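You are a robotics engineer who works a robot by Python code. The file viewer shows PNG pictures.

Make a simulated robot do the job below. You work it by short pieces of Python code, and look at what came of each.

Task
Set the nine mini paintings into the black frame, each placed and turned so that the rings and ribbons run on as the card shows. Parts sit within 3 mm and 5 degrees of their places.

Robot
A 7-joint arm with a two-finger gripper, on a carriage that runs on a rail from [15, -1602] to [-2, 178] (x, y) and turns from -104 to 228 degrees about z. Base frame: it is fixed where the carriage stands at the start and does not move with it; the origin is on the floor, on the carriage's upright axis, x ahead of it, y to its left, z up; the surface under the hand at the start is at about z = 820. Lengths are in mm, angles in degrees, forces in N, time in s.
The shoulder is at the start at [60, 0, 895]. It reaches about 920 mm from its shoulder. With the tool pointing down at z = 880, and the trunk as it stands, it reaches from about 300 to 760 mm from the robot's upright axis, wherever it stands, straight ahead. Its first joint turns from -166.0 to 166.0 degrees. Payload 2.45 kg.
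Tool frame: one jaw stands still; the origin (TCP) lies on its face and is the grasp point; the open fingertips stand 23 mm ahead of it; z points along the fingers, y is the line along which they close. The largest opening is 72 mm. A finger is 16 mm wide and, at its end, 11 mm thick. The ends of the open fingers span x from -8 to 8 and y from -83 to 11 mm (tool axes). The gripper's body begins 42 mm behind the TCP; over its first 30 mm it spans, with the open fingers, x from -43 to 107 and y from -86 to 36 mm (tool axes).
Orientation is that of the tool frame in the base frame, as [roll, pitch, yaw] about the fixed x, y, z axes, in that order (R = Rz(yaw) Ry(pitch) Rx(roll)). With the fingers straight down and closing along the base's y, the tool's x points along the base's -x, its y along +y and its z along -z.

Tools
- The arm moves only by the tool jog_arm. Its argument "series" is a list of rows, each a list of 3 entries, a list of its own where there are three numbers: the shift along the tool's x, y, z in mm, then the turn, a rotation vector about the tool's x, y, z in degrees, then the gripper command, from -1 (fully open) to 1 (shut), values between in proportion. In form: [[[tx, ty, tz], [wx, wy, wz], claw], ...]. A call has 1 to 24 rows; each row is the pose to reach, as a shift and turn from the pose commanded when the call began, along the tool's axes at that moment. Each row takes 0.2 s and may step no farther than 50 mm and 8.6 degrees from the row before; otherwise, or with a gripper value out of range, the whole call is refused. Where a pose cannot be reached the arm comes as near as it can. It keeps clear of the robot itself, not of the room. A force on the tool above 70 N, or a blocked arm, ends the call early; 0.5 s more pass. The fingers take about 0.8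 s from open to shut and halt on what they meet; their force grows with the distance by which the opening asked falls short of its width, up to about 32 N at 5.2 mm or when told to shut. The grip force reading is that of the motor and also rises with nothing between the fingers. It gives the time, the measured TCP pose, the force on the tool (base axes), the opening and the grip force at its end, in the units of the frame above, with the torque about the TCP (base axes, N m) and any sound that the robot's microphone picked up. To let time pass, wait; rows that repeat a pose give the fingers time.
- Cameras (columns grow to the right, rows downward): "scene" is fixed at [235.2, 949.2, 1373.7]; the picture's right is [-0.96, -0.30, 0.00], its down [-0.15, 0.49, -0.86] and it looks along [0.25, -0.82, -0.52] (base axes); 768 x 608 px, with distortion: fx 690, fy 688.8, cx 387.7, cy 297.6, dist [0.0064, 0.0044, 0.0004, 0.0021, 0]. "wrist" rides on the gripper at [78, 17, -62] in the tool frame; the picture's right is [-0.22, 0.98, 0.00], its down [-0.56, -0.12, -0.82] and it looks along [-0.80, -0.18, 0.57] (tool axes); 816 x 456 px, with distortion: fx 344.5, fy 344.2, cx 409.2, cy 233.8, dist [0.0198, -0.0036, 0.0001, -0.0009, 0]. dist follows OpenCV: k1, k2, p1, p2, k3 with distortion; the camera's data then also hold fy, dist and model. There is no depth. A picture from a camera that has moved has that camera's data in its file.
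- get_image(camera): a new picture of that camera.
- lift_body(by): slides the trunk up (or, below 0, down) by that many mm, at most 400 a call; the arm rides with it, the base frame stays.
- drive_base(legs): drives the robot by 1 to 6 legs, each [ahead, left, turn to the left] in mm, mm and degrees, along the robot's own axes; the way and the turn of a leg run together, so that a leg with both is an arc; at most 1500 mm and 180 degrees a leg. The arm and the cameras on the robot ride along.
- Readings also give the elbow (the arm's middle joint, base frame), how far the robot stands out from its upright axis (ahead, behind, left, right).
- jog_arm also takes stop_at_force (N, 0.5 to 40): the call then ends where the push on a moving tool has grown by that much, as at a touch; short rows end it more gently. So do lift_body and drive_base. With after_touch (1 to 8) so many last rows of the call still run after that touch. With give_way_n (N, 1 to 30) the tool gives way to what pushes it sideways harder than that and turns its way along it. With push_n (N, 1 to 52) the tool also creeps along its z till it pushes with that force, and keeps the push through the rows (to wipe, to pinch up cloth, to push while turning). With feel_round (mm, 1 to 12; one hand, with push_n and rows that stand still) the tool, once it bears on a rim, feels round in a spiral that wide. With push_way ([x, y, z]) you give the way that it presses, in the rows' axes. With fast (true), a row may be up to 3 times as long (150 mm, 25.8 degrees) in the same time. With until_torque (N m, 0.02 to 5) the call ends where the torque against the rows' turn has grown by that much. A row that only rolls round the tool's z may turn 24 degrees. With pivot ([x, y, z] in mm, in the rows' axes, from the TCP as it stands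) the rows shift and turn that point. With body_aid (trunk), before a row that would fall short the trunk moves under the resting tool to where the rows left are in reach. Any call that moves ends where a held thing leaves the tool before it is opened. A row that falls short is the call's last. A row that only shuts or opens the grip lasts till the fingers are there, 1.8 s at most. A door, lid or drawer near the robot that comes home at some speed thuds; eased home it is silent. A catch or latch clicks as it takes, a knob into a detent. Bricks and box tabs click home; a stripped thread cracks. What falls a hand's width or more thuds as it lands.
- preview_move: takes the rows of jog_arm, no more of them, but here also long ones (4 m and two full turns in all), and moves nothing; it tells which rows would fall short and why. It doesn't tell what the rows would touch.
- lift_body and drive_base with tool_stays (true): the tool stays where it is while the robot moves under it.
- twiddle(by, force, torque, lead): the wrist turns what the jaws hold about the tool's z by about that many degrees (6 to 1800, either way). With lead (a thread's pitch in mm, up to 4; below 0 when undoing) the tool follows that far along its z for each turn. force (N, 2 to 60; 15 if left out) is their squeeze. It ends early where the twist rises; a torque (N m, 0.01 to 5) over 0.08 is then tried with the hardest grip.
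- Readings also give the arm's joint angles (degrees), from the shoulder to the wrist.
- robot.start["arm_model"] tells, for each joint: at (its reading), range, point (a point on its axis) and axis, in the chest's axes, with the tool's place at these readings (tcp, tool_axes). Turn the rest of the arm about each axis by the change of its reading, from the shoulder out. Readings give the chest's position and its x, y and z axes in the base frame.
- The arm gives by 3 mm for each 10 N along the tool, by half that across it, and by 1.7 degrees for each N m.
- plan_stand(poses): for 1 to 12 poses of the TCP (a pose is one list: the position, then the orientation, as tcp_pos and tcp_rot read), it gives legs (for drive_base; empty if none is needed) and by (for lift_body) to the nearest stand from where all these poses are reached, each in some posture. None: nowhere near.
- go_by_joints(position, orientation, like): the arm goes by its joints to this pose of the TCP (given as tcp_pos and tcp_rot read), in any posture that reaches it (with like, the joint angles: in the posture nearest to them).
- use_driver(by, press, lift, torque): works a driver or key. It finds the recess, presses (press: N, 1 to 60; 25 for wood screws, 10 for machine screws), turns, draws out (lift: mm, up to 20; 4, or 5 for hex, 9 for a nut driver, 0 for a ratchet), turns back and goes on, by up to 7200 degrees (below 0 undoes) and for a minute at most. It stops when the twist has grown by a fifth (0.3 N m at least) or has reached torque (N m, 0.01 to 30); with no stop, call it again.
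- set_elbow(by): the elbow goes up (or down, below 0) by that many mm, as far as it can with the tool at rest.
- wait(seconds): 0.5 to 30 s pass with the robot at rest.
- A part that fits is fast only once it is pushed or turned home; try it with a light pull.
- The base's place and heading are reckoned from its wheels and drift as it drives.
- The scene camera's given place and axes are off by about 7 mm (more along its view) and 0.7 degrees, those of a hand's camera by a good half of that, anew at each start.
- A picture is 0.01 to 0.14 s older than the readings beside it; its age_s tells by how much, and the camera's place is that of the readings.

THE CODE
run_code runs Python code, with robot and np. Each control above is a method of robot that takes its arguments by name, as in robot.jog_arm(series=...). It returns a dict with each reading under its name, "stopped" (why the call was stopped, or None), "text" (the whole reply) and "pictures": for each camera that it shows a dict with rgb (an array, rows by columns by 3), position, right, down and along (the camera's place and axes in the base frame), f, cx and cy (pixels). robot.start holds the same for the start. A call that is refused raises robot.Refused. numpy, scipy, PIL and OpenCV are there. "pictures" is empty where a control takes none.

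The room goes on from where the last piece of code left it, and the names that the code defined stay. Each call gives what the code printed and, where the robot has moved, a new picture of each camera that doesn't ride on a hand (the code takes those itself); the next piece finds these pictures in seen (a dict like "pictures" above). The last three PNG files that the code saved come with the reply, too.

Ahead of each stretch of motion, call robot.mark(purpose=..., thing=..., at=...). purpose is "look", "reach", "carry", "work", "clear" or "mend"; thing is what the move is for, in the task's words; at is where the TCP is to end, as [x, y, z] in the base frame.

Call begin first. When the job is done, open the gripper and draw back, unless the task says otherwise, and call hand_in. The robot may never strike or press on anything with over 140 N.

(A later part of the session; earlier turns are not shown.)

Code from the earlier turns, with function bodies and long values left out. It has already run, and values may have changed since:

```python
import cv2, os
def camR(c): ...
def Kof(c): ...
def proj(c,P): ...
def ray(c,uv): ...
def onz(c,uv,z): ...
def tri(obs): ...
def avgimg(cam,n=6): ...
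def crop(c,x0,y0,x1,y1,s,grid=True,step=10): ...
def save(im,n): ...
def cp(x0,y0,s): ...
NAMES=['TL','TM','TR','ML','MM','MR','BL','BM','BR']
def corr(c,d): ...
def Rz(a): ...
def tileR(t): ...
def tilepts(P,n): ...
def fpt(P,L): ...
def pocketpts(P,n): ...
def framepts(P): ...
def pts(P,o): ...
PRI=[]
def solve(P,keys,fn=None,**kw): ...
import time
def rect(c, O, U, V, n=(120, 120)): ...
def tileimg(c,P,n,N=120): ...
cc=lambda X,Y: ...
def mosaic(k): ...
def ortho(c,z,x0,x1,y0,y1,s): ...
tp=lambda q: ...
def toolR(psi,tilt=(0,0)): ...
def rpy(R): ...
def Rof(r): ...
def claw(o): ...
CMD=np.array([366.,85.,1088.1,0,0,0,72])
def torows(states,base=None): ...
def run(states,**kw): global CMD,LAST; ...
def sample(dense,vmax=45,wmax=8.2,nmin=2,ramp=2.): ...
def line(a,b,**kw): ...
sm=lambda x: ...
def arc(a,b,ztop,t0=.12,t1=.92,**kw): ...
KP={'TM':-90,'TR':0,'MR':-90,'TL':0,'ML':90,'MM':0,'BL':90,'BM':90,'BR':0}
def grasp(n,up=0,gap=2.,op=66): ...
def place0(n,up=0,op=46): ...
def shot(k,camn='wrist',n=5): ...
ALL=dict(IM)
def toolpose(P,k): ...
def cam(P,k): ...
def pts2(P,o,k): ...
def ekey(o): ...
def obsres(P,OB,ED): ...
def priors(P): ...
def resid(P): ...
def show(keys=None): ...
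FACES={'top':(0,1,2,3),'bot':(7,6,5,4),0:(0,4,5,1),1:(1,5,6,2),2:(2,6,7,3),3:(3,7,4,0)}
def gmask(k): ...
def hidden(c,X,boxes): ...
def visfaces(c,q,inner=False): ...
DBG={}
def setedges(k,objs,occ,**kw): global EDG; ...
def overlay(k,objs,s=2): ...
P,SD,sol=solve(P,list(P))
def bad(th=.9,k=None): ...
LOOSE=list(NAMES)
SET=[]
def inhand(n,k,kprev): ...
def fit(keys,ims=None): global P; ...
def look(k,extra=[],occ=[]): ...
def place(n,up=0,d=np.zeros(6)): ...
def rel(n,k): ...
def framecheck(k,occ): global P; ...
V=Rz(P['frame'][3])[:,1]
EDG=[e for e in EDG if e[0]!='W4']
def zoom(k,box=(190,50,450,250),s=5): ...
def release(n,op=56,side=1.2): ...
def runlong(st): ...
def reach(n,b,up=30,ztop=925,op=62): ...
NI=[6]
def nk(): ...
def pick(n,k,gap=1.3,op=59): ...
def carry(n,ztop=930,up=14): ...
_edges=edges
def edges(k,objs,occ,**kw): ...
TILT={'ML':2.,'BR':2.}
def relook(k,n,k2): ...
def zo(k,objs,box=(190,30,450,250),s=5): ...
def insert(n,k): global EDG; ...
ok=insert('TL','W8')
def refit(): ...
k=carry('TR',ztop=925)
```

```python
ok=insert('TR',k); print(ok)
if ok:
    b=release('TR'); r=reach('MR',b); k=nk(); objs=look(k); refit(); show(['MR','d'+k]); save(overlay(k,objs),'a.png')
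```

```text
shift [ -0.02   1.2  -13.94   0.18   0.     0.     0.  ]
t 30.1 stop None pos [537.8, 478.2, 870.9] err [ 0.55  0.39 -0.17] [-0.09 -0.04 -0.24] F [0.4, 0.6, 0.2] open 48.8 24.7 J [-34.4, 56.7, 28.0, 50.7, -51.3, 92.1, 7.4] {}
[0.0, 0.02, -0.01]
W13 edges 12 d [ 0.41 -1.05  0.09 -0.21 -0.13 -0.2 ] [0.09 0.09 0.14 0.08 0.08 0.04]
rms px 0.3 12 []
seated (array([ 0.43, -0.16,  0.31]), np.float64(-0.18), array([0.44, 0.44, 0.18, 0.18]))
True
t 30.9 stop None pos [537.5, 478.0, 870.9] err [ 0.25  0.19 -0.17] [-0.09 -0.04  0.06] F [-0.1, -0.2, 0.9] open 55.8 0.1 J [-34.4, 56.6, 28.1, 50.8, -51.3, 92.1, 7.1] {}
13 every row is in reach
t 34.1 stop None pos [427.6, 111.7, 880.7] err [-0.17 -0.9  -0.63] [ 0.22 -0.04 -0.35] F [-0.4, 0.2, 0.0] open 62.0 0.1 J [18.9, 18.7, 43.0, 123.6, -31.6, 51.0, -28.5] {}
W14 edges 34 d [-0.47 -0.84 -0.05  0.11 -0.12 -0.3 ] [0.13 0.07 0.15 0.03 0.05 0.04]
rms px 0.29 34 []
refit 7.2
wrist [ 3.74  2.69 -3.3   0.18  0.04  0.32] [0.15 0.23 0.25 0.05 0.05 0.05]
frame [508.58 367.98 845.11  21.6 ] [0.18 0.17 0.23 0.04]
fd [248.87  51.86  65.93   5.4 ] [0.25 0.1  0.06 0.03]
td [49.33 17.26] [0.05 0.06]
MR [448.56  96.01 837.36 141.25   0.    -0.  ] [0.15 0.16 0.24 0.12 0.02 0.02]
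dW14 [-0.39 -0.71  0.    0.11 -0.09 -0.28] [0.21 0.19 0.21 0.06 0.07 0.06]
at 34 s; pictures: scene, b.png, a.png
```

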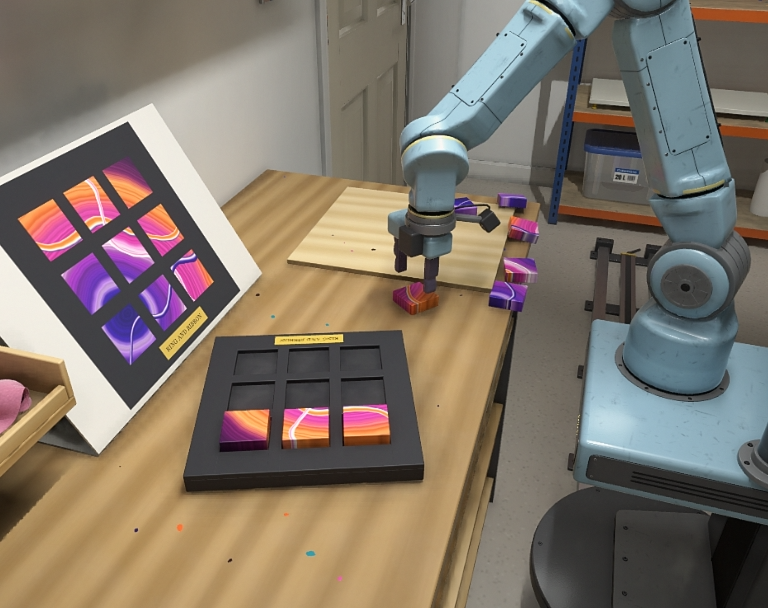

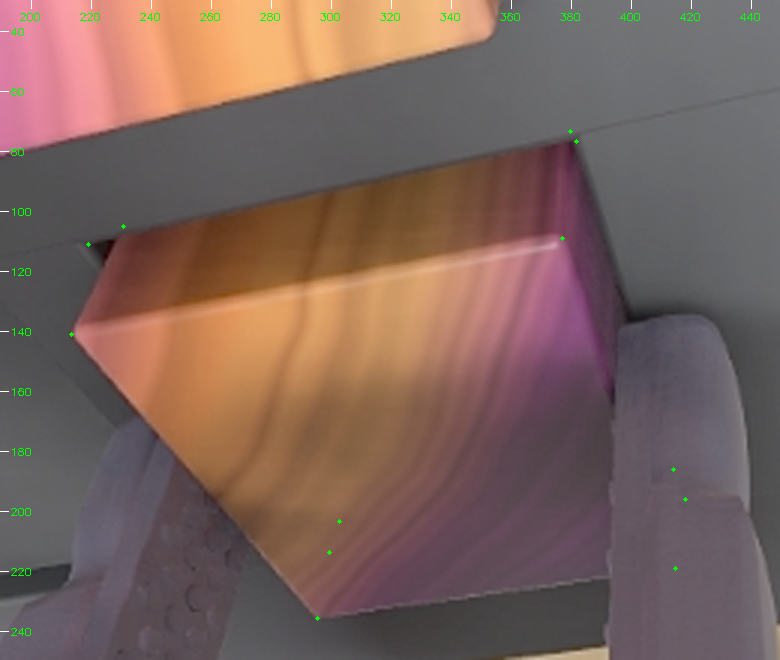

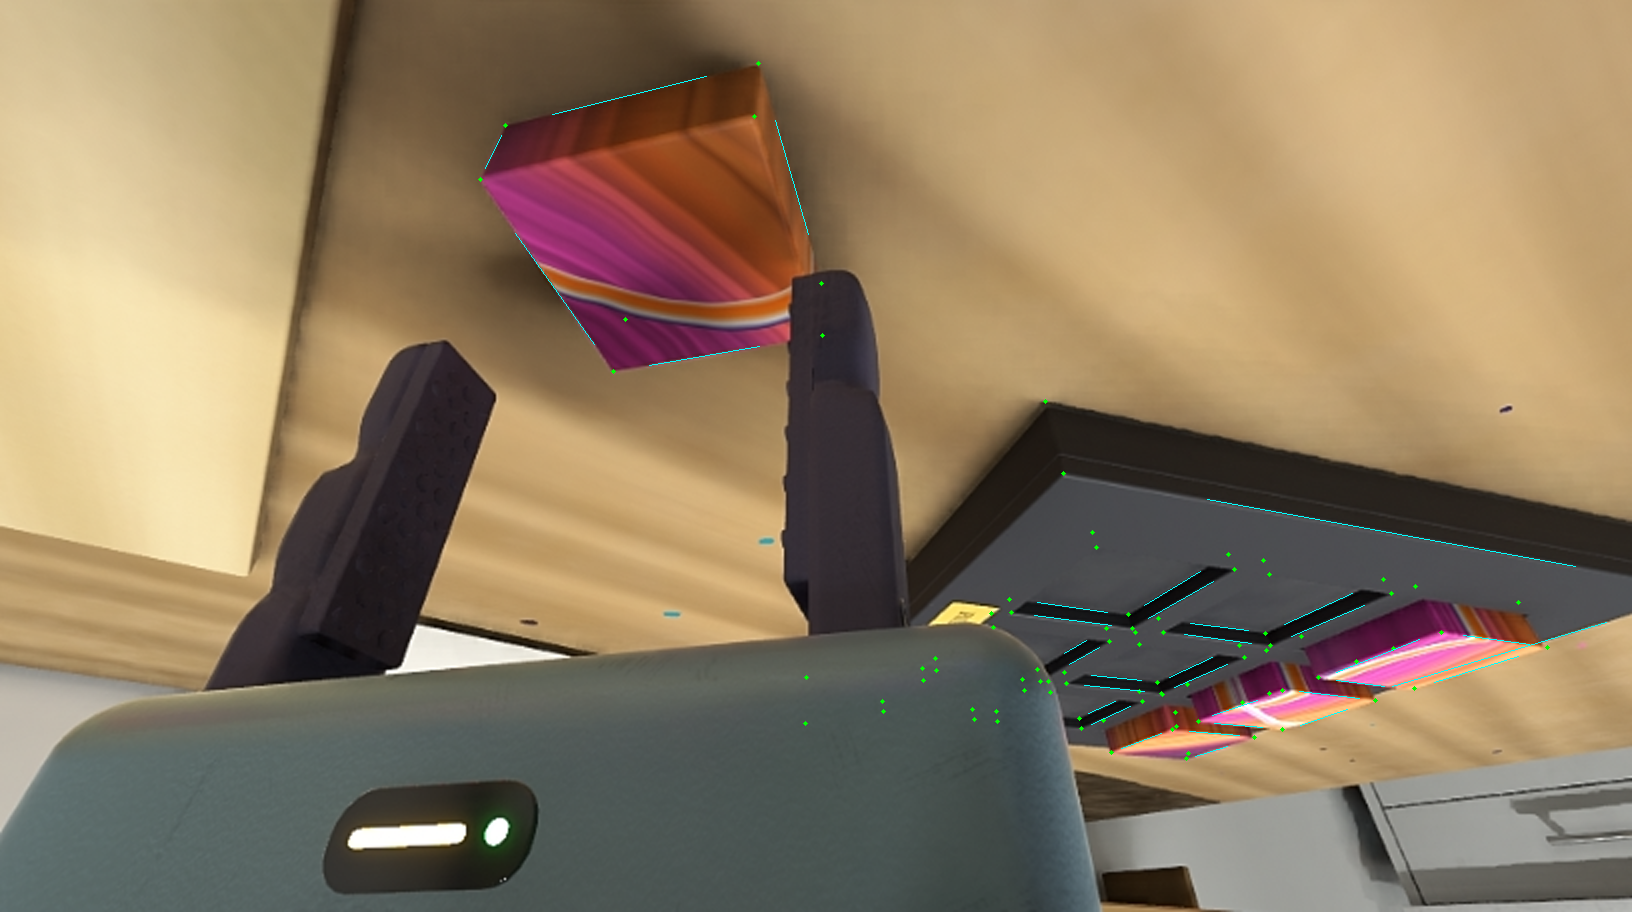

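```python
pick('MR',k,gap=1.6); k=carry('MR',ztop=925); save(zo(k,['hMR','pMR'],s=4),'b.png')
show(['ML','MM','BM','BR','BL']); print(tilepts(P,'ML')); print(tilepts(P,'BR'))
```

```text
shift [  0.69   0.56 -29.97   0.29  -0.     0.    -3.  ]
t 35.2 stop None pos [427.8, 113.4, 850.3] err [-0.66  0.24 -1.06] [ 0.29 -0.11 -0.13] F [0.4, 0.5, -0.5] open 58.9 0.0 J [17.2, 22.6, 41.8, 125.4, -35.4, 46.0, -22.7] {}
t 35.9 stop None pos [427.6, 113.5, 850.3] err [-0.86  0.34 -1.06] [ 0.29 -0.11 -0.13] F [0.5, 0.1, 0.8] open 48.8 23.8 J [17.2, 22.6, 41.8, 125.5, -35.4, 46.0, -22.7] {}
in hand [ -1.11 -24.64 -13.65  89.91   0.01   0.26] [0.14 0.14 0.21 0.22 0.26 0.3 ]
18 every row is in reach
t 39.9 stop None pos [593.1, 401.8, 883.5] err [-0.11  1.55 -1.12] [ 0.06 -0.41  0.11] F [-0.1, -0.1, 0.0] open 48.8 23.6 J [-31.6, 52.5, 13.2, 53.4, -37.3, 89.2, 84.5] {}
W16 edges 25 d [ 0.53  0.96 -0.23 -0.04 -0.27  0.3 ] [0.14 0.15 0.17 0.05 0.04 0.04]
rms px 0.44 25 [(('W16', 'sTR', 0, 1), [1.4, 0.8])]
[ -1.19 -24.64 -13.54  89.75   0.06   0.14] rel (array([ 0.98,  0.53, 13.77]), np.float64(0.14), array([13.64, 13.9 , 13.9 , 13.65]))
ML [ 363.87 -297.78  844.02 -164.93   13.54    1.09] [0.46 1.31 0.93 0.57 0.74 0.71]
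MM [311.7  -38.55 837.36  13.44  -0.     0.  ] [0.36 0.31 0.24 0.41 0.02 0.02]
BM [317.27  46.34 837.39 -90.7    0.    -0.  ] [0.2  0.27 0.24 0.14 0.02 0.02]
BR [ 323.67 -179.89  841.25   10.81   -0.12  -11.77] [0.28 0.57 0.43 0.59 0.62 0.64]
BL [ 450.33 -224.65  846.49 -145.41    0.     -0.  ] [0.27 0.33 0.27 0.28 0.02 0.02]
[[ 381.34 -268.36  850.77]
 [ 333.69 -280.93  848.67]
 [ 346.4  -327.21  837.27]
 [ 394.06 -314.63  839.38]
 [ 381.01 -264.32  834.  ]
 [ 333.36 -276.89  831.89]
 [ 346.08 -323.17  820.5 ]
 [ 393.73 -310.59  822.61]]
[[ 304.47 -208.75  837.32]
 [ 351.91 -199.48  847.18]
 [ 342.86 -151.03  845.19]
 [ 295.42 -160.3   835.33]
 [ 307.99 -208.78  820.42]
 [ 355.43 -199.52  830.28]
 [ 346.38 -151.07  828.29]
 [ 298.94 -160.33  818.43]]
at 40 s; pictures: scene, a.png, b.png
```

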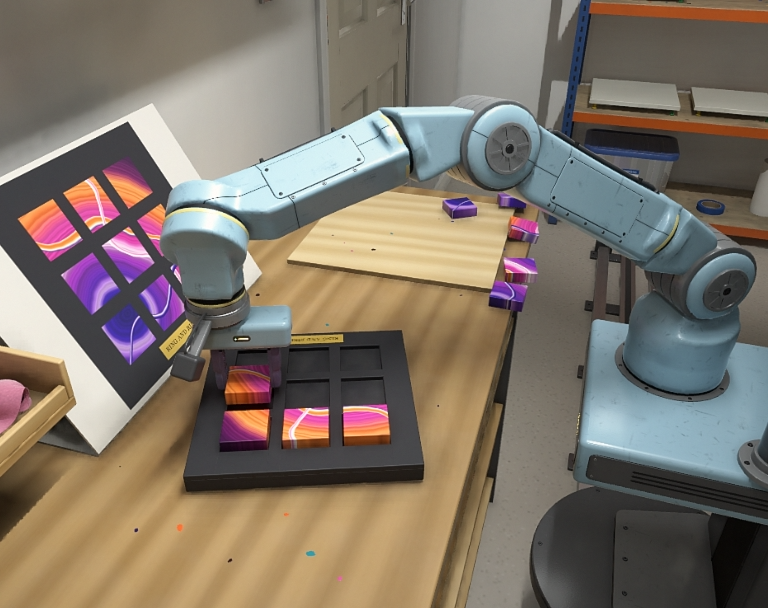

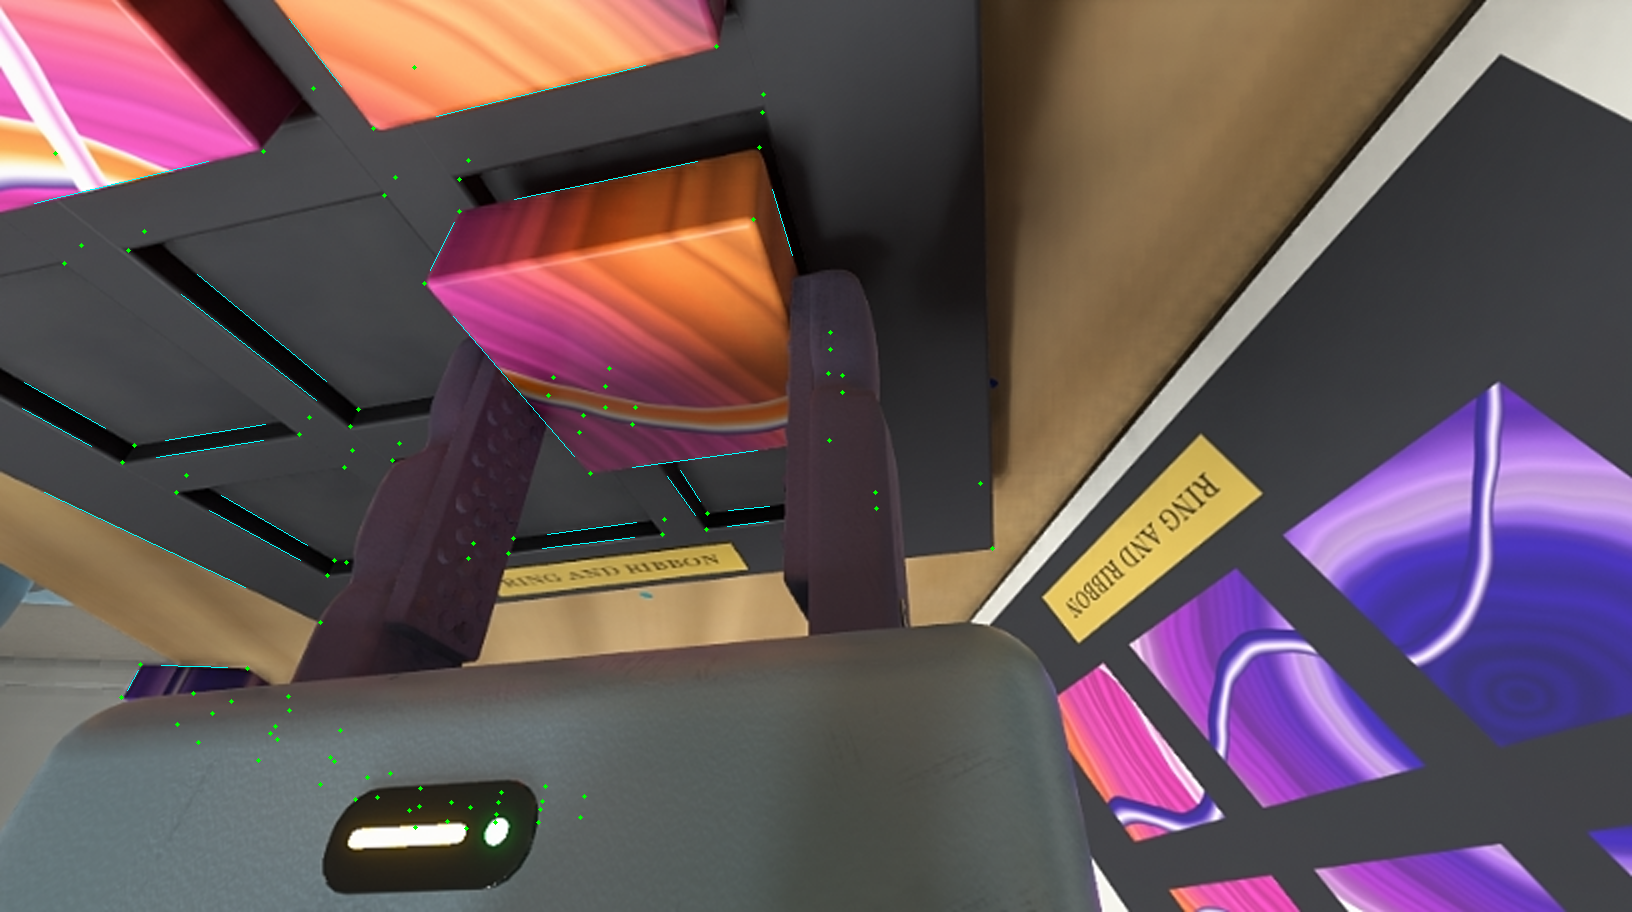

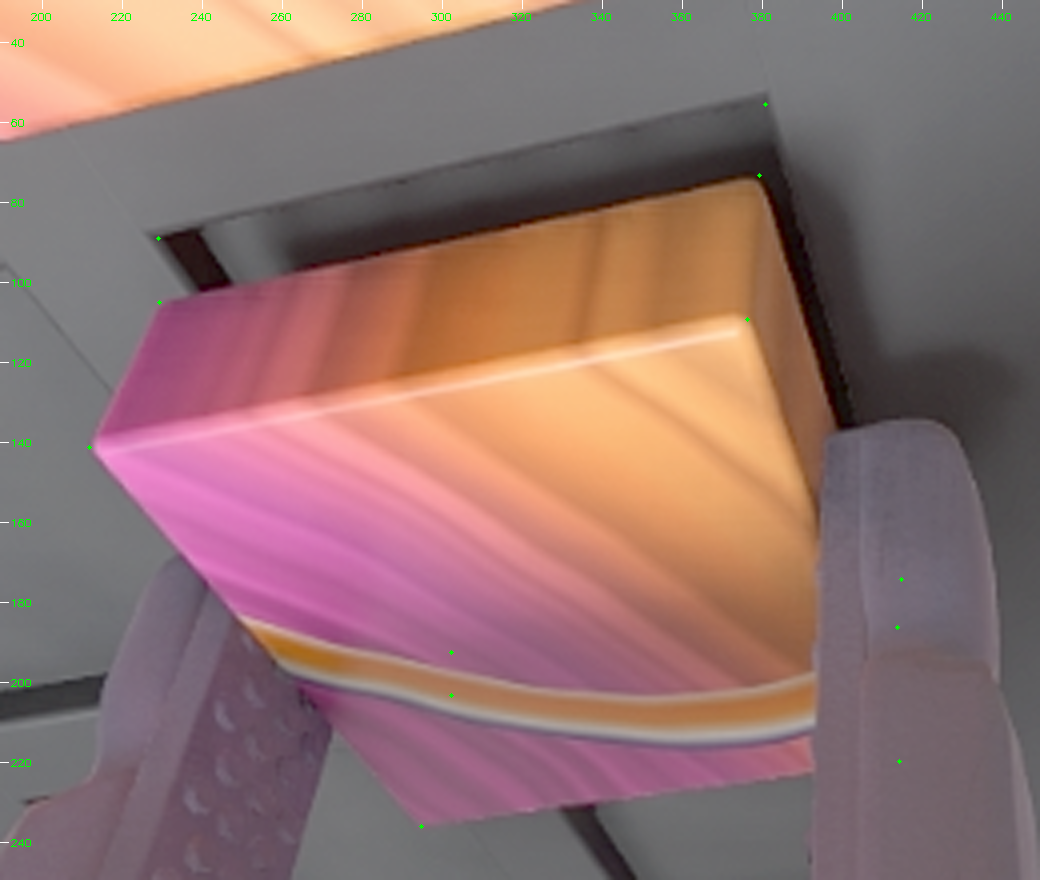

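```python
relook(k,'MR','W15')
ok=insert('MR',k); print(ok)
if ok:
    b=release('MR'); r=reach('BL',b); k=nk(); objs=look(k); refit(); show(['BL','ML','d'+k]); save(overlay(k,objs),'a.png')
```

```text
rms px 0.25 25 []
[ 0.88  0.41 -0.38  0.   -0.19  0.13] [ -1.19 -24.64 -13.54  89.75   0.06   0.15] [0.09 0.09 0.13 0.17 0.23 0.21] (array([ 1.08, -0.  , 13.64]), np.float64(-0.03), array([13.51, 13.71, 13.78, 13.58]))
shift [ -0.91  -0.38 -14.62   0.03   0.     0.     0.  ]
t 41.0 stop None pos [592.1, 400.2, 870.1] err [-0.21  0.33  0.1 ] [-0.13  0.06  0.17] F [0.5, 0.4, 2.6] open 48.8 23.8 J [-31.4, 53.0, 13.3, 54.8, -36.6, 87.2, 85.4] {}
[-0.03, -0.05, 0.02]
W17 edges 20 d [ 0.65 -0.39  0.73 -0.17  0.14  0.17] [0.08 0.09 0.11 0.04 0.04 0.04]
rms px 0.34 20 []
seated (array([-0.62, -0.73,  0.29]), np.float64(0.04), array([0.33, 0.22, 0.25, 0.36]))
True
t 41.6 stop None pos [592.8, 400.6, 868.8] err [ 0.49  0.73 -1.2 ] [-0.09 -0.04  0.17] F [2.2, 0.3, 0.0] open 56.1 0.1 J [-31.4, 53.0, 13.2, 54.9, -36.6, 87.0, 85.5] {}
18 every row is in reach
t 45.6 stop None pos [472.9, -209.3, 889.4] err [ 0.62  0.21 -1.09] [ 0.39 -0.21  0.11] F [-0.4, 0.1, -1.3] open 62.0 0.0 J [35.4, 23.2, 10.9, 108.0, -20.6, 57.5, 17.9] {}
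W18 edges 10 d [ 0.53  1.09 -0.83 -0.08 -0.13  0.47] [0.11 0.16 0.22 0.11 0.09 0.05]
rms px 0.45 10 [(('W18', 'ML', 4, 5), [-1.2, -0.1])]
refit 21.8
wrist [ 3.7   2.62 -3.42  0.18  0.09  0.33] [0.14 0.23 0.24 0.04 0.05 0.05]
frame [508.47 367.96 845.2   21.61] [0.18 0.17 0.23 0.04]
fd [248.9   51.85  65.93   5.42] [0.24 0.1  0.06 0.03]
td [49.34 17.27] [0.05 0.05]
BL [ 450.25 -224.81  846.58 -145.52    0.     -0.  ] [0.24 0.29 0.27 0.18 0.02 0.02]
ML [ 363.4  -297.02  844.4  -165.42   14.66    0.6 ] [0.32 0.51 0.42 0.39 0.26 0.29]
dW18 [ 0.55  0.6  -0.55  0.05 -0.09  0.03] [0.28 0.35 0.26 0.11 0.11 0.11]
at 46 s; pictures: scene, b.png, a.png
```

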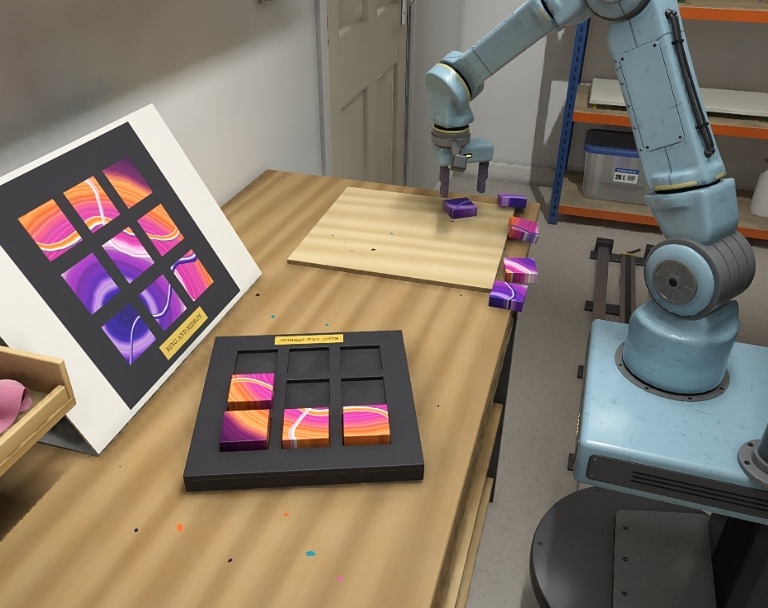

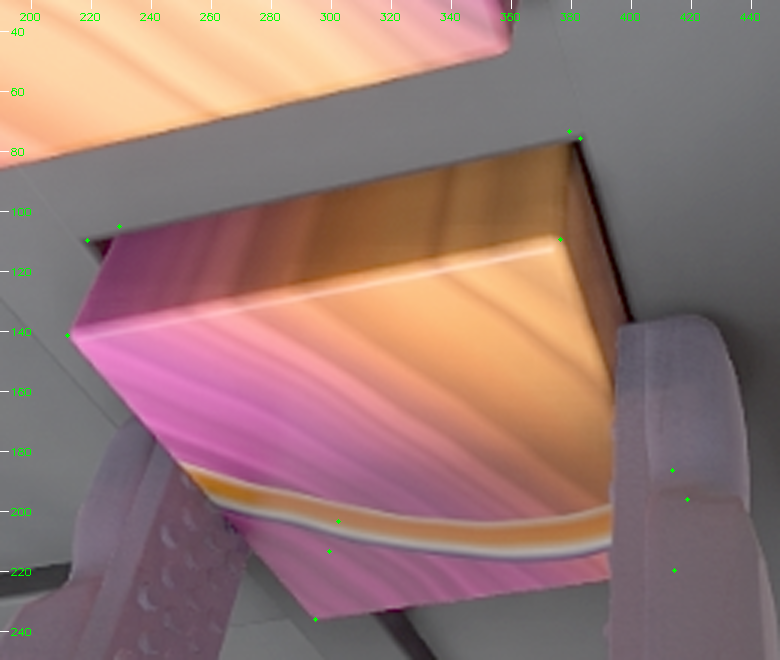

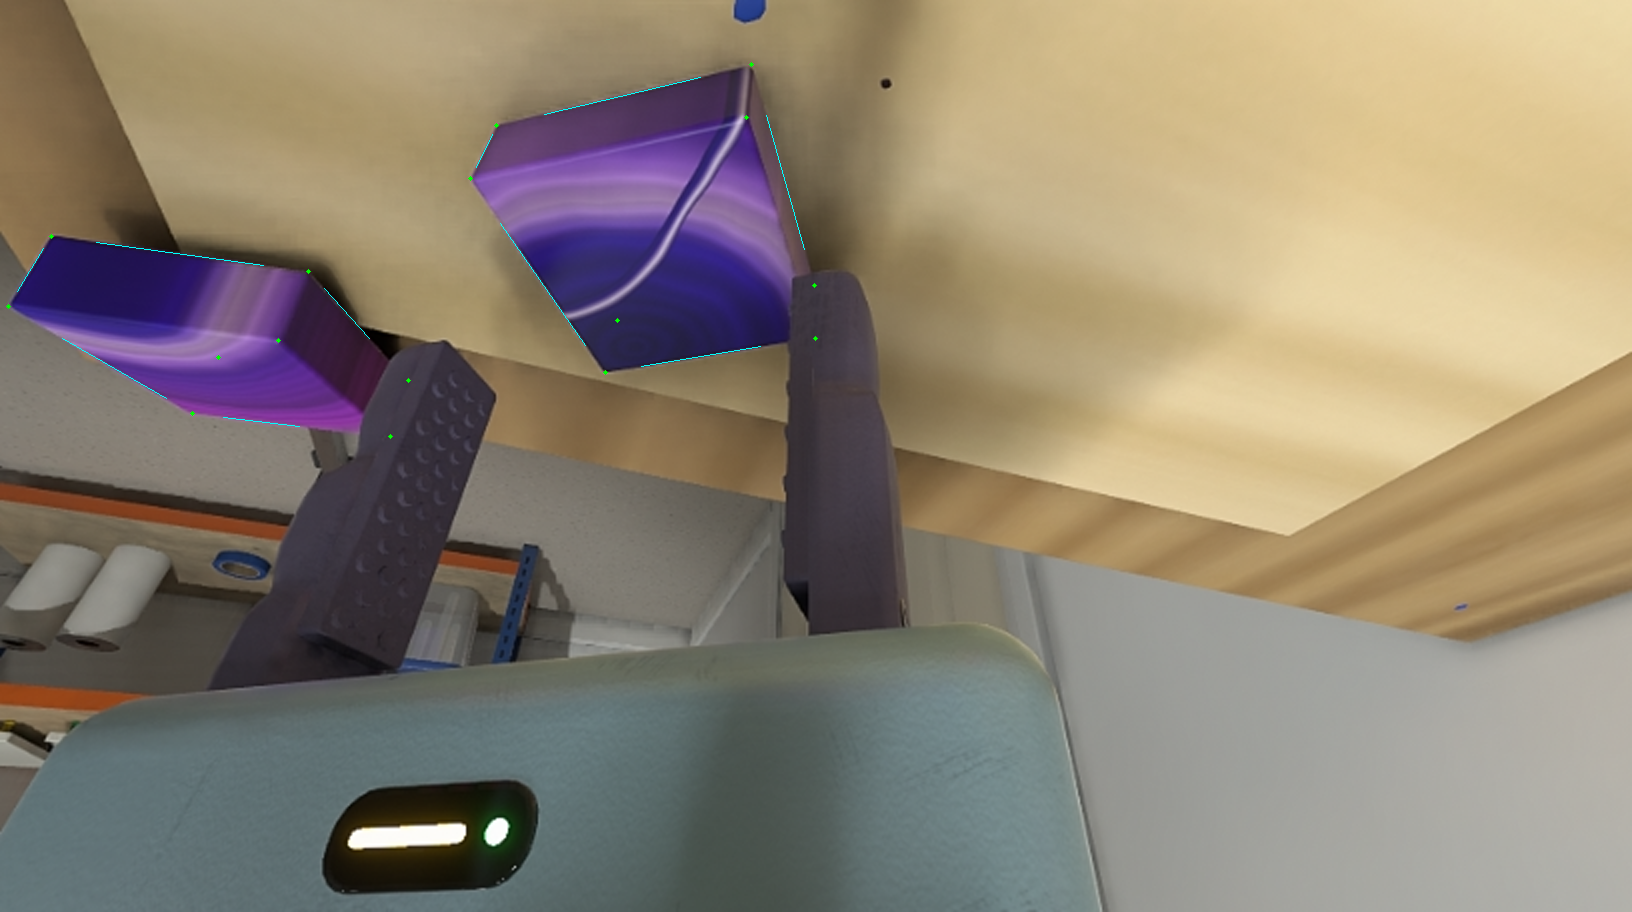

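```python
_arc=arc
def arc(a,b,ztop,**kw):
    st=_arc(a,b,ztop,**kw)
    if len(st)<=24: return st
    n=24; t=np.linspace(0,1,400); h=sm((t-.12)/.8); D=a+(b-a)*h[:,None]
    D[:,2]=a[2]+(ztop-a[2])*np.sin(np.clip(t/.3,0,1)*np.pi/2)+(b[2]-ztop)*(1-np.sin(np.clip((1-t)/.3,0,1)*np.pi/2))
    s=np.r_[0,np.cumsum(np.linalg.norm(np.diff(D[:,:3],axis=0),axis=1))]; i=np.arange(n)
    w=np.minimum(1,np.minimum((i+1)/2.,(n-i)/3.)); q=np.cumsum(w)/w.sum()*s[-1]
    o=np.stack([np.interp(q,s,D[:,j]) for j in range(7)],1)
    for e0,e1 in(([0,.5],[.9,.5,0]),([0,.7],[.8,.2]),([.15],[.3])):
        w=np.r_[e0,np.ones(n-len(e0)-len(e1)),e1]
        for j in(3,4,5): o[:,j]=a[j]+(b[j]-a[j])*np.cumsum(w)/w.sum()
        if np.linalg.norm(np.diff(o[:,3:6],axis=0),axis=1).max()<8.5: return o
    return st
def refit(keys=None):
    fit([x for x in P if x in LOOSE or (x[0]=='s' and x!='scene') or x=='frame' or (x[:2]=='dW' and int(x[2:])>NI[0]-6)])
pick('BL',k,gap=1.6); print(arc(CMD,place('BL',14),930)[[0,1,2,3,-5,-4,-3,-2,-1]])
k=carry('BL',ztop=930); relook(k,'BL','W%d'%(NI[0]-1)); save(zo(k,['hBL','pBL'],s=4),'b.png')
```

```text
shift [ -0.93  -1.02 -29.36  -0.14  -0.     0.    -3.  ]
t 46.4 stop None pos [471.7, -211.3, 861.0] err [ 0.34 -0.77 -0.13] [ 0.39 -0.22  0.24] F [-0.3, 1.4, 0.2] open 59.0 0.1 J [35.1, 25.6, 10.3, 110.2, -19.6, 52.1, 19.9] {}
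t 47.2 stop None pos [471.5, -211.3, 861.3] err [ 0.14 -0.77  0.17] [ 0.28 -0.05 -0.26] F [0.0, 0.0, 0.0] open 48.9 24.3 J [35.0, 25.6, 10.1, 110.2, -19.5, 52.1, 20.4] {}
in hand [  0.41 -24.67 -14.43 -90.05  -0.02   0.  ] [0.14 0.14 0.21 0.22 0.26 0.28]
[[ 471.36 -210.53  878.7   -55.54    0.     -0.     45.  ]
 [ 471.17 -206.66  912.81  -54.2     0.     -0.     45.  ]
 [ 470.09 -183.52  926.03  -46.2     0.     -0.     45.  ]
 [ 469.   -160.38  929.61  -38.2     0.     -0.     45.  ]
 [ 451.62  209.86  929.07   89.85    0.     -0.     45.  ]
 [ 450.54  233.    926.27   97.86    0.     -0.     45.  ]
 [ 449.45  256.14  919.99  105.86    0.     -0.     45.  ]
 [ 448.66  272.89  903.05  111.66    0.      0.     45.  ]
 [ 448.66  272.89  885.48  111.66    0.      0.     45.  ]]
24 every row is in reach
t 52.4 stop None pos [449.7, 272.1, 884.7] err [ 1.04 -0.79 -0.78] [ 0.11 -0.28  0.14] F [0.9, -0.4, -0.7] open 48.9 23.5 J [0.7, 33.1, 50.4, 106.0, -48.5, 65.0, -66.1] {}
W20 edges 23 d [ 0.94  0.1  -0.04 -0.02 -0.31  0.1 ] [0.18 0.24 0.17 0.07 0.05 0.08]
rms px 0.25 23 []
[  0.27 -24.61 -14.33 -90.     0.03   0.07] rel (array([ 0.98, -0.45, 14.19]), np.float64(0.14), array([14.16, 14.38, 14.21, 13.99]))
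rms px 0.2 23 []
[ 0.93  0.13 -0.04 -0.02 -0.31  0.08] [  0.27 -24.61 -14.33 -90.     0.03   0.07] [0.09 0.09 0.13 0.16 0.22 0.21] (array([ 0.99, -0.42, 14.18]), np.float64(0.13), array([14.16, 14.38, 14.2 , 13.99]))
at 52 s; pictures: scene, a.png, b.png
```

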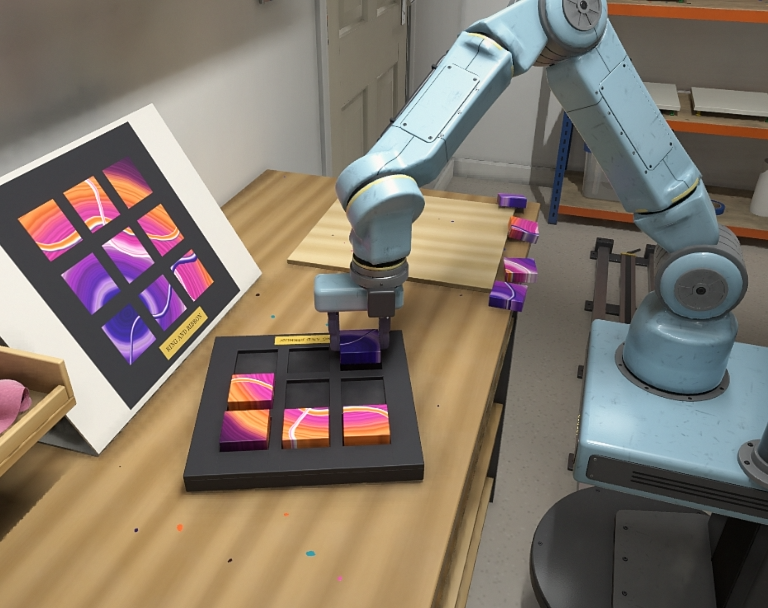

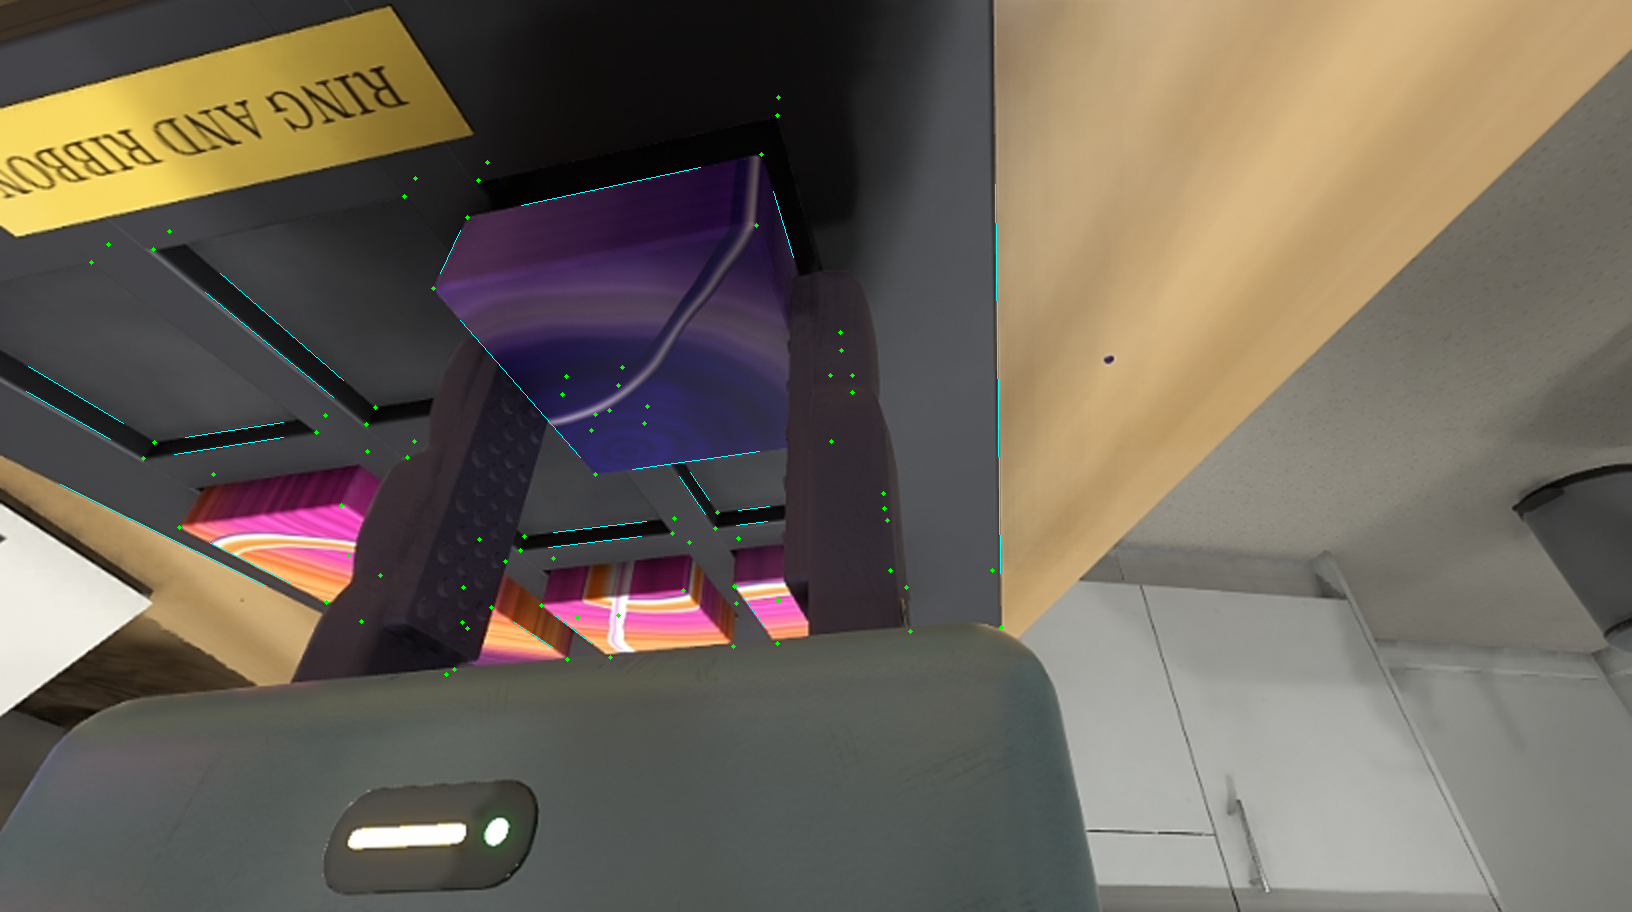

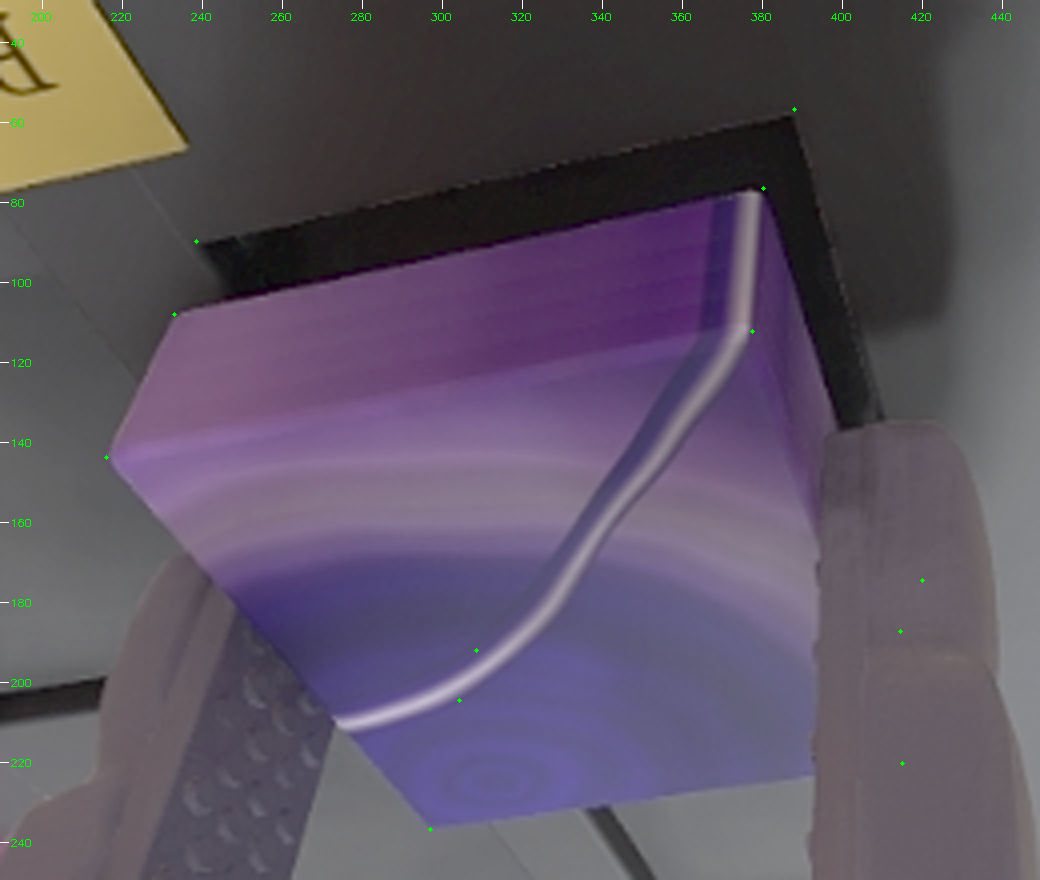

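```python
P['d'+k][:2]*=.8; P['d'+k][:3]-=.2*V
ok=insert('BL',k); print(ok)
for kp in(270,90):
    KP['ML']=kp; g=grasp('ML'); gu=grasp('ML',30); pl=place0('ML',14)
    if kp==270: pl[3]-=360
    up=lambda s:np.r_[s[:2],925,s[3:]]
    st=[up(CMD)]+[up(CMD+(gu-CMD)*f) for f in(.25,.5,.75,1)]+[gu,g,gu]+[up(gu+(pl-gu)*f) for f in(.25,.5,.75,1)]+[pl]
    print(kp,g,robot.preview_move(series=torows(st))['text'])
    if kp==270:
        for ex in(5,10,20):
            g2=g.copy(); g2[3]+=ex; print(ex,robot.preview_move(series=torows(st[:7]+[g2]))['text'])
```

```text
shift [ -0.82   0.28 -14.96  -0.13   0.     0.     0.  ]
t 53.3 stop None pos [446.3, 274.2, 871.9] err [-1.55  1.03  1.37] [ 0.11 -0.28  0.18] F [-1.0, -1.2, 1.6] open 48.9 23.6 J [0.0, 34.0, 49.5, 107.2, -49.0, 62.7, -64.2] {}
[-0.08, 0.01, 0.01]
W21 edges 14 d [ 0.31 -0.3   0.97  0.03 -0.38  0.08] [0.15 0.25 0.17 0.08 0.05 0.08]
rms px 0.22 14 []
seated (array([-0.36, -0.08,  0.27]), np.float64(-0.0), array([0.2 , 0.49, 0.33, 0.05]))
True
270 [ 337.73 -307.1   856.51  104.58   14.66    0.6    66.  ] every row is in reach
5 every row is in reach
10 every row is in reach
20 every row is in reach
90 [ 389.37 -294.03  859.37  -75.42   14.66    0.6    66.  ] would fall short: row 5, 6, 7, 8, 9 (row 5: joint 7 at its end (1 is at the shoulder); short by 54.0 mm and 120.0 degrees; another posture of the arm reaches the last pose; with body_aid the robot looks for a place from which the rows are in reach)
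at 53 s; pictures: scene, b.png
```

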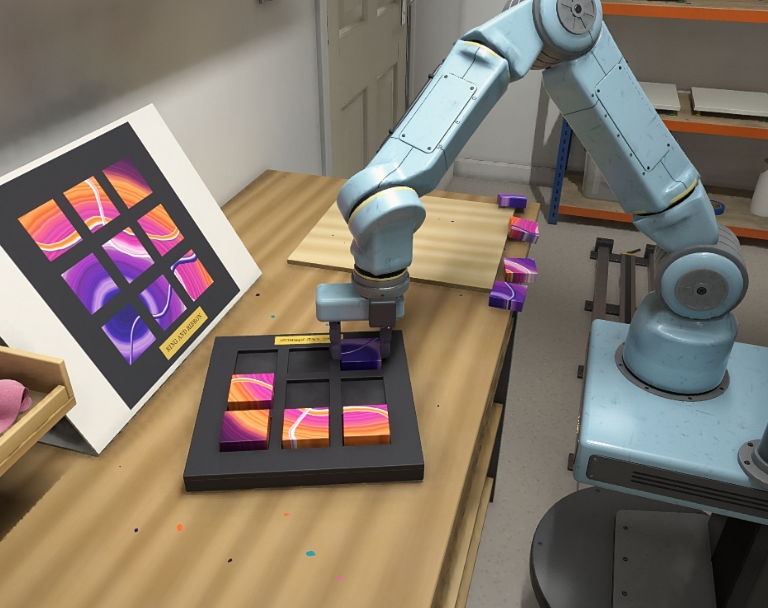

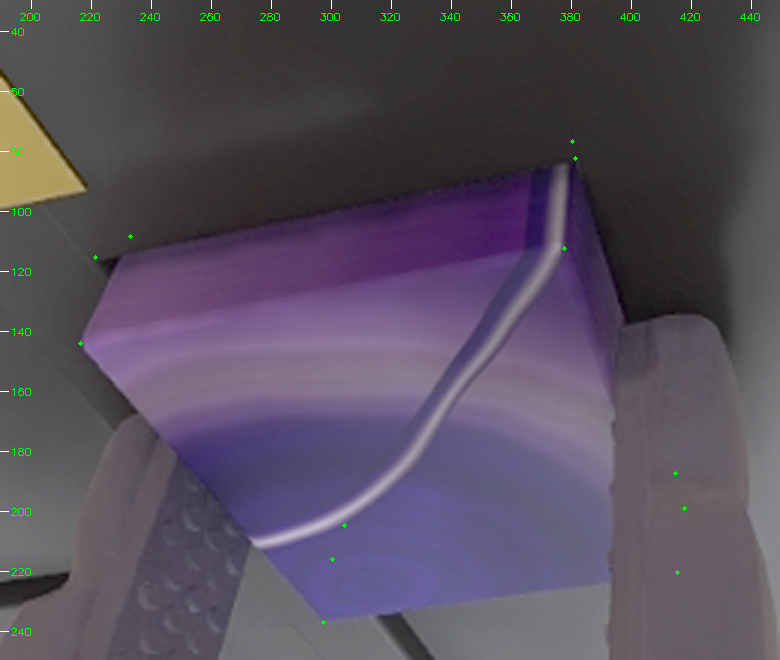

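```python
KP['ML']=-90; P['ML']=P['ML'].copy(); P['ML'][3]+=360
b=release('BL'); r=reach('ML',b); k=nk(); objs=look(k); refit(); setedges(k,['ML','BR'],LOOSE,rng=2.5); refit(); bad(1,k); show(['ML','BR','MM','d'+k]); save(overlay(k,objs),'a.png'); print(tilepts(P,'ML'))
```

```text
t 53.9 stop None pos [447.9, 273.2, 870.4] err [ 0.05  0.03 -0.13] [ 0.11 -0.28  0.18] F [0.6, 0.1, -0.2] open 56.0 0.0 J [0.0, 34.1, 49.4, 107.3, -49.1, 62.6, -64.1] {}
18 every row is in reach
t 58.0 stop None pos [337.2, -315.0, 886.7] err [-0.84 -0.31  1.17] [0.17 0.02 0.21] F [-0.2, 0.5, -0.4] open 61.7 0.1 J [91.4, 32.6, 53.9, 110.2, -37.0, 71.7, -154.6] {}
W22 edges 17 d [-0.94  0.22  0.12  0.14 -0.02  0.17] [0.14 0.15 0.16 0.04 0.1  0.07]
rms px 0.47 17 [(('W22', 'pBM', 5, 6), [1.5, 0.1]), (('W22', 'pBR', 5, 6), [1.7, -0.3])]
rms px 0.46 17 [(('W22', 'pBM', 5, 6), [1.5, 0.1]), (('W22', 'pBR', 5, 6), [1.7, -0.3])]
ML [ 363.45 -297.04  844.36  194.37   14.73    0.63] [0.15 0.23 0.19 0.21 0.22 0.24]
BR [ 323.55 -180.03  841.35   10.77   -0.07  -11.84] [0.14 0.33 0.25 0.39 0.57 0.53]
MM [311.6  -38.65 837.44  13.45  -0.     0.  ] [0.27 0.13 0.05 0.4  0.02 0.02]
dW22 [-0.9   0.19  0.09  0.15 -0.    0.17] [0.21 0.28 0.23 0.05 0.11 0.1 ]
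[[ 381.27 -267.98  851.8 ]
 [ 333.46 -279.89  849.21]
 [ 345.64 -326.09  836.92]
 [ 393.44 -314.18  839.52]
 [ 381.08 -263.59  835.1 ]
 [ 333.27 -275.5   832.51]
 [ 345.45 -321.7   820.23]
 [ 393.26 -309.79  822.82]]
at 58 s; pictures: scene, a.png
```

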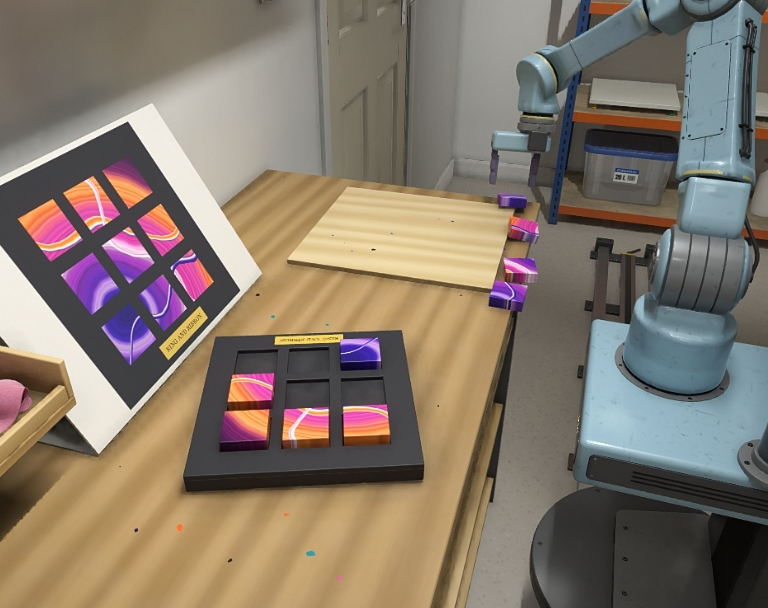

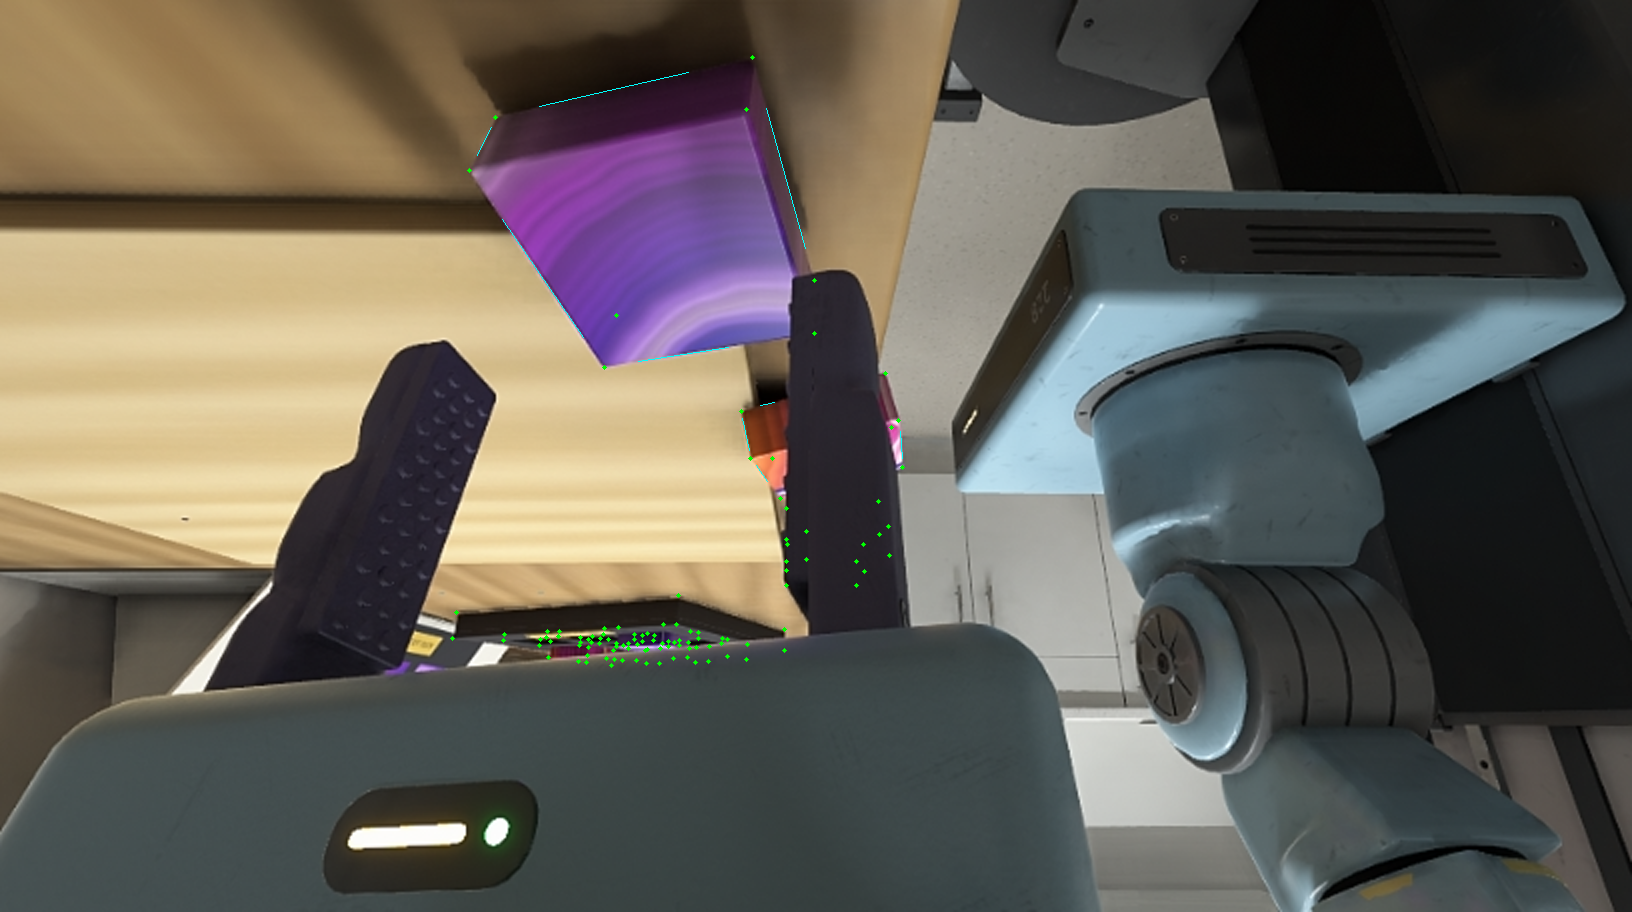

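```python
k2=pick('ML',k,gap=1.2); save(zo(k2,['hML'],s=3),'c.png')
assert abs(P['hML'][5])<2.5 and abs(P['hML'][0])<4 and abs(P['hML'][2]+14)<1.5
k=carry('ML',ztop=935); relook(k,'ML',k2); save(zo(k,['hML','pML'],s=4),'b.png')
```

```text
shift [  1.39   7.66 -29.07  -0.38   0.07   0.03  -3.  ]
t 59.0 stop None pos [337.6, -307.2, 855.6] err [-1.83 -0.18 -0.86] [ 0.03 -0.22 -0.05] F [-0.4, -0.3, 0.4] open 58.7 0.1 J [89.6, 34.5, 52.3, 113.2, -37.0, 65.9, -150.2] {}
t 59.7 stop None pos [337.7, -307.2, 855.4] err [-1.73 -0.18 -1.06] [ 0.03 -0.22 -0.05] F [1.1, -0.3, 0.3] open 48.9 24.4 J [89.6, 34.5, 52.3, 113.2, -37.0, 65.9, -150.2] {}
in hand [ -0.36 -24.56 -14.22  89.96   0.02  -0.12] [0.14 0.14 0.22 0.22 0.26 0.4 ]
24 every row is in reach
t 65.0 stop None pos [469.5, 350.9, 884.8] err [-0.61 -1.54 -0.47] [ 0.13 -0.06  0.25] F [0.7, 0.4, 0.0] open 48.9 24.3 J [-21.2, 35.5, 29.6, 91.6, -38.4, 68.2, 106.3] {}
W24 edges 23 d [ 0.52  0.83 -0.29 -0.22 -0.08 -0.1 ] [0.09 0.1  0.09 0.06 0.05 0.04]
rms px 0.72 23 [(('W24', 'sTL', 0, 1), [0.4, 1.8]), (('W24', 'pMM', 0, 1), [-1.4, -1.4]), (('W24', 'pMM', 4, 5), [-1.9, -1.7]), (('W24', 'F', 1, 2), [1.1, 1.2])]
[ -0.31 -24.56 -14.19  89.89   0.04  -0.07] rel (array([ 0.79,  0.46, 13.75]), np.float64(-0.17), array([13.86, 13.89, 13.63, 13.6 ]))
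rms px 0.25 23 []
[ 0.97 -0.37 -0.3   0.02  0.01  0.09] [ -0.31 -24.56 -14.19  89.89   0.04  -0.08] [0.1  0.09 0.15 0.17 0.24 0.28] (array([ 0.77, -0.76, 13.73]), np.float64(0.01), array([13.74, 13.77, 13.72, 13.69]))
at 65 s; pictures: scene, c.png, a.png, b.png
```

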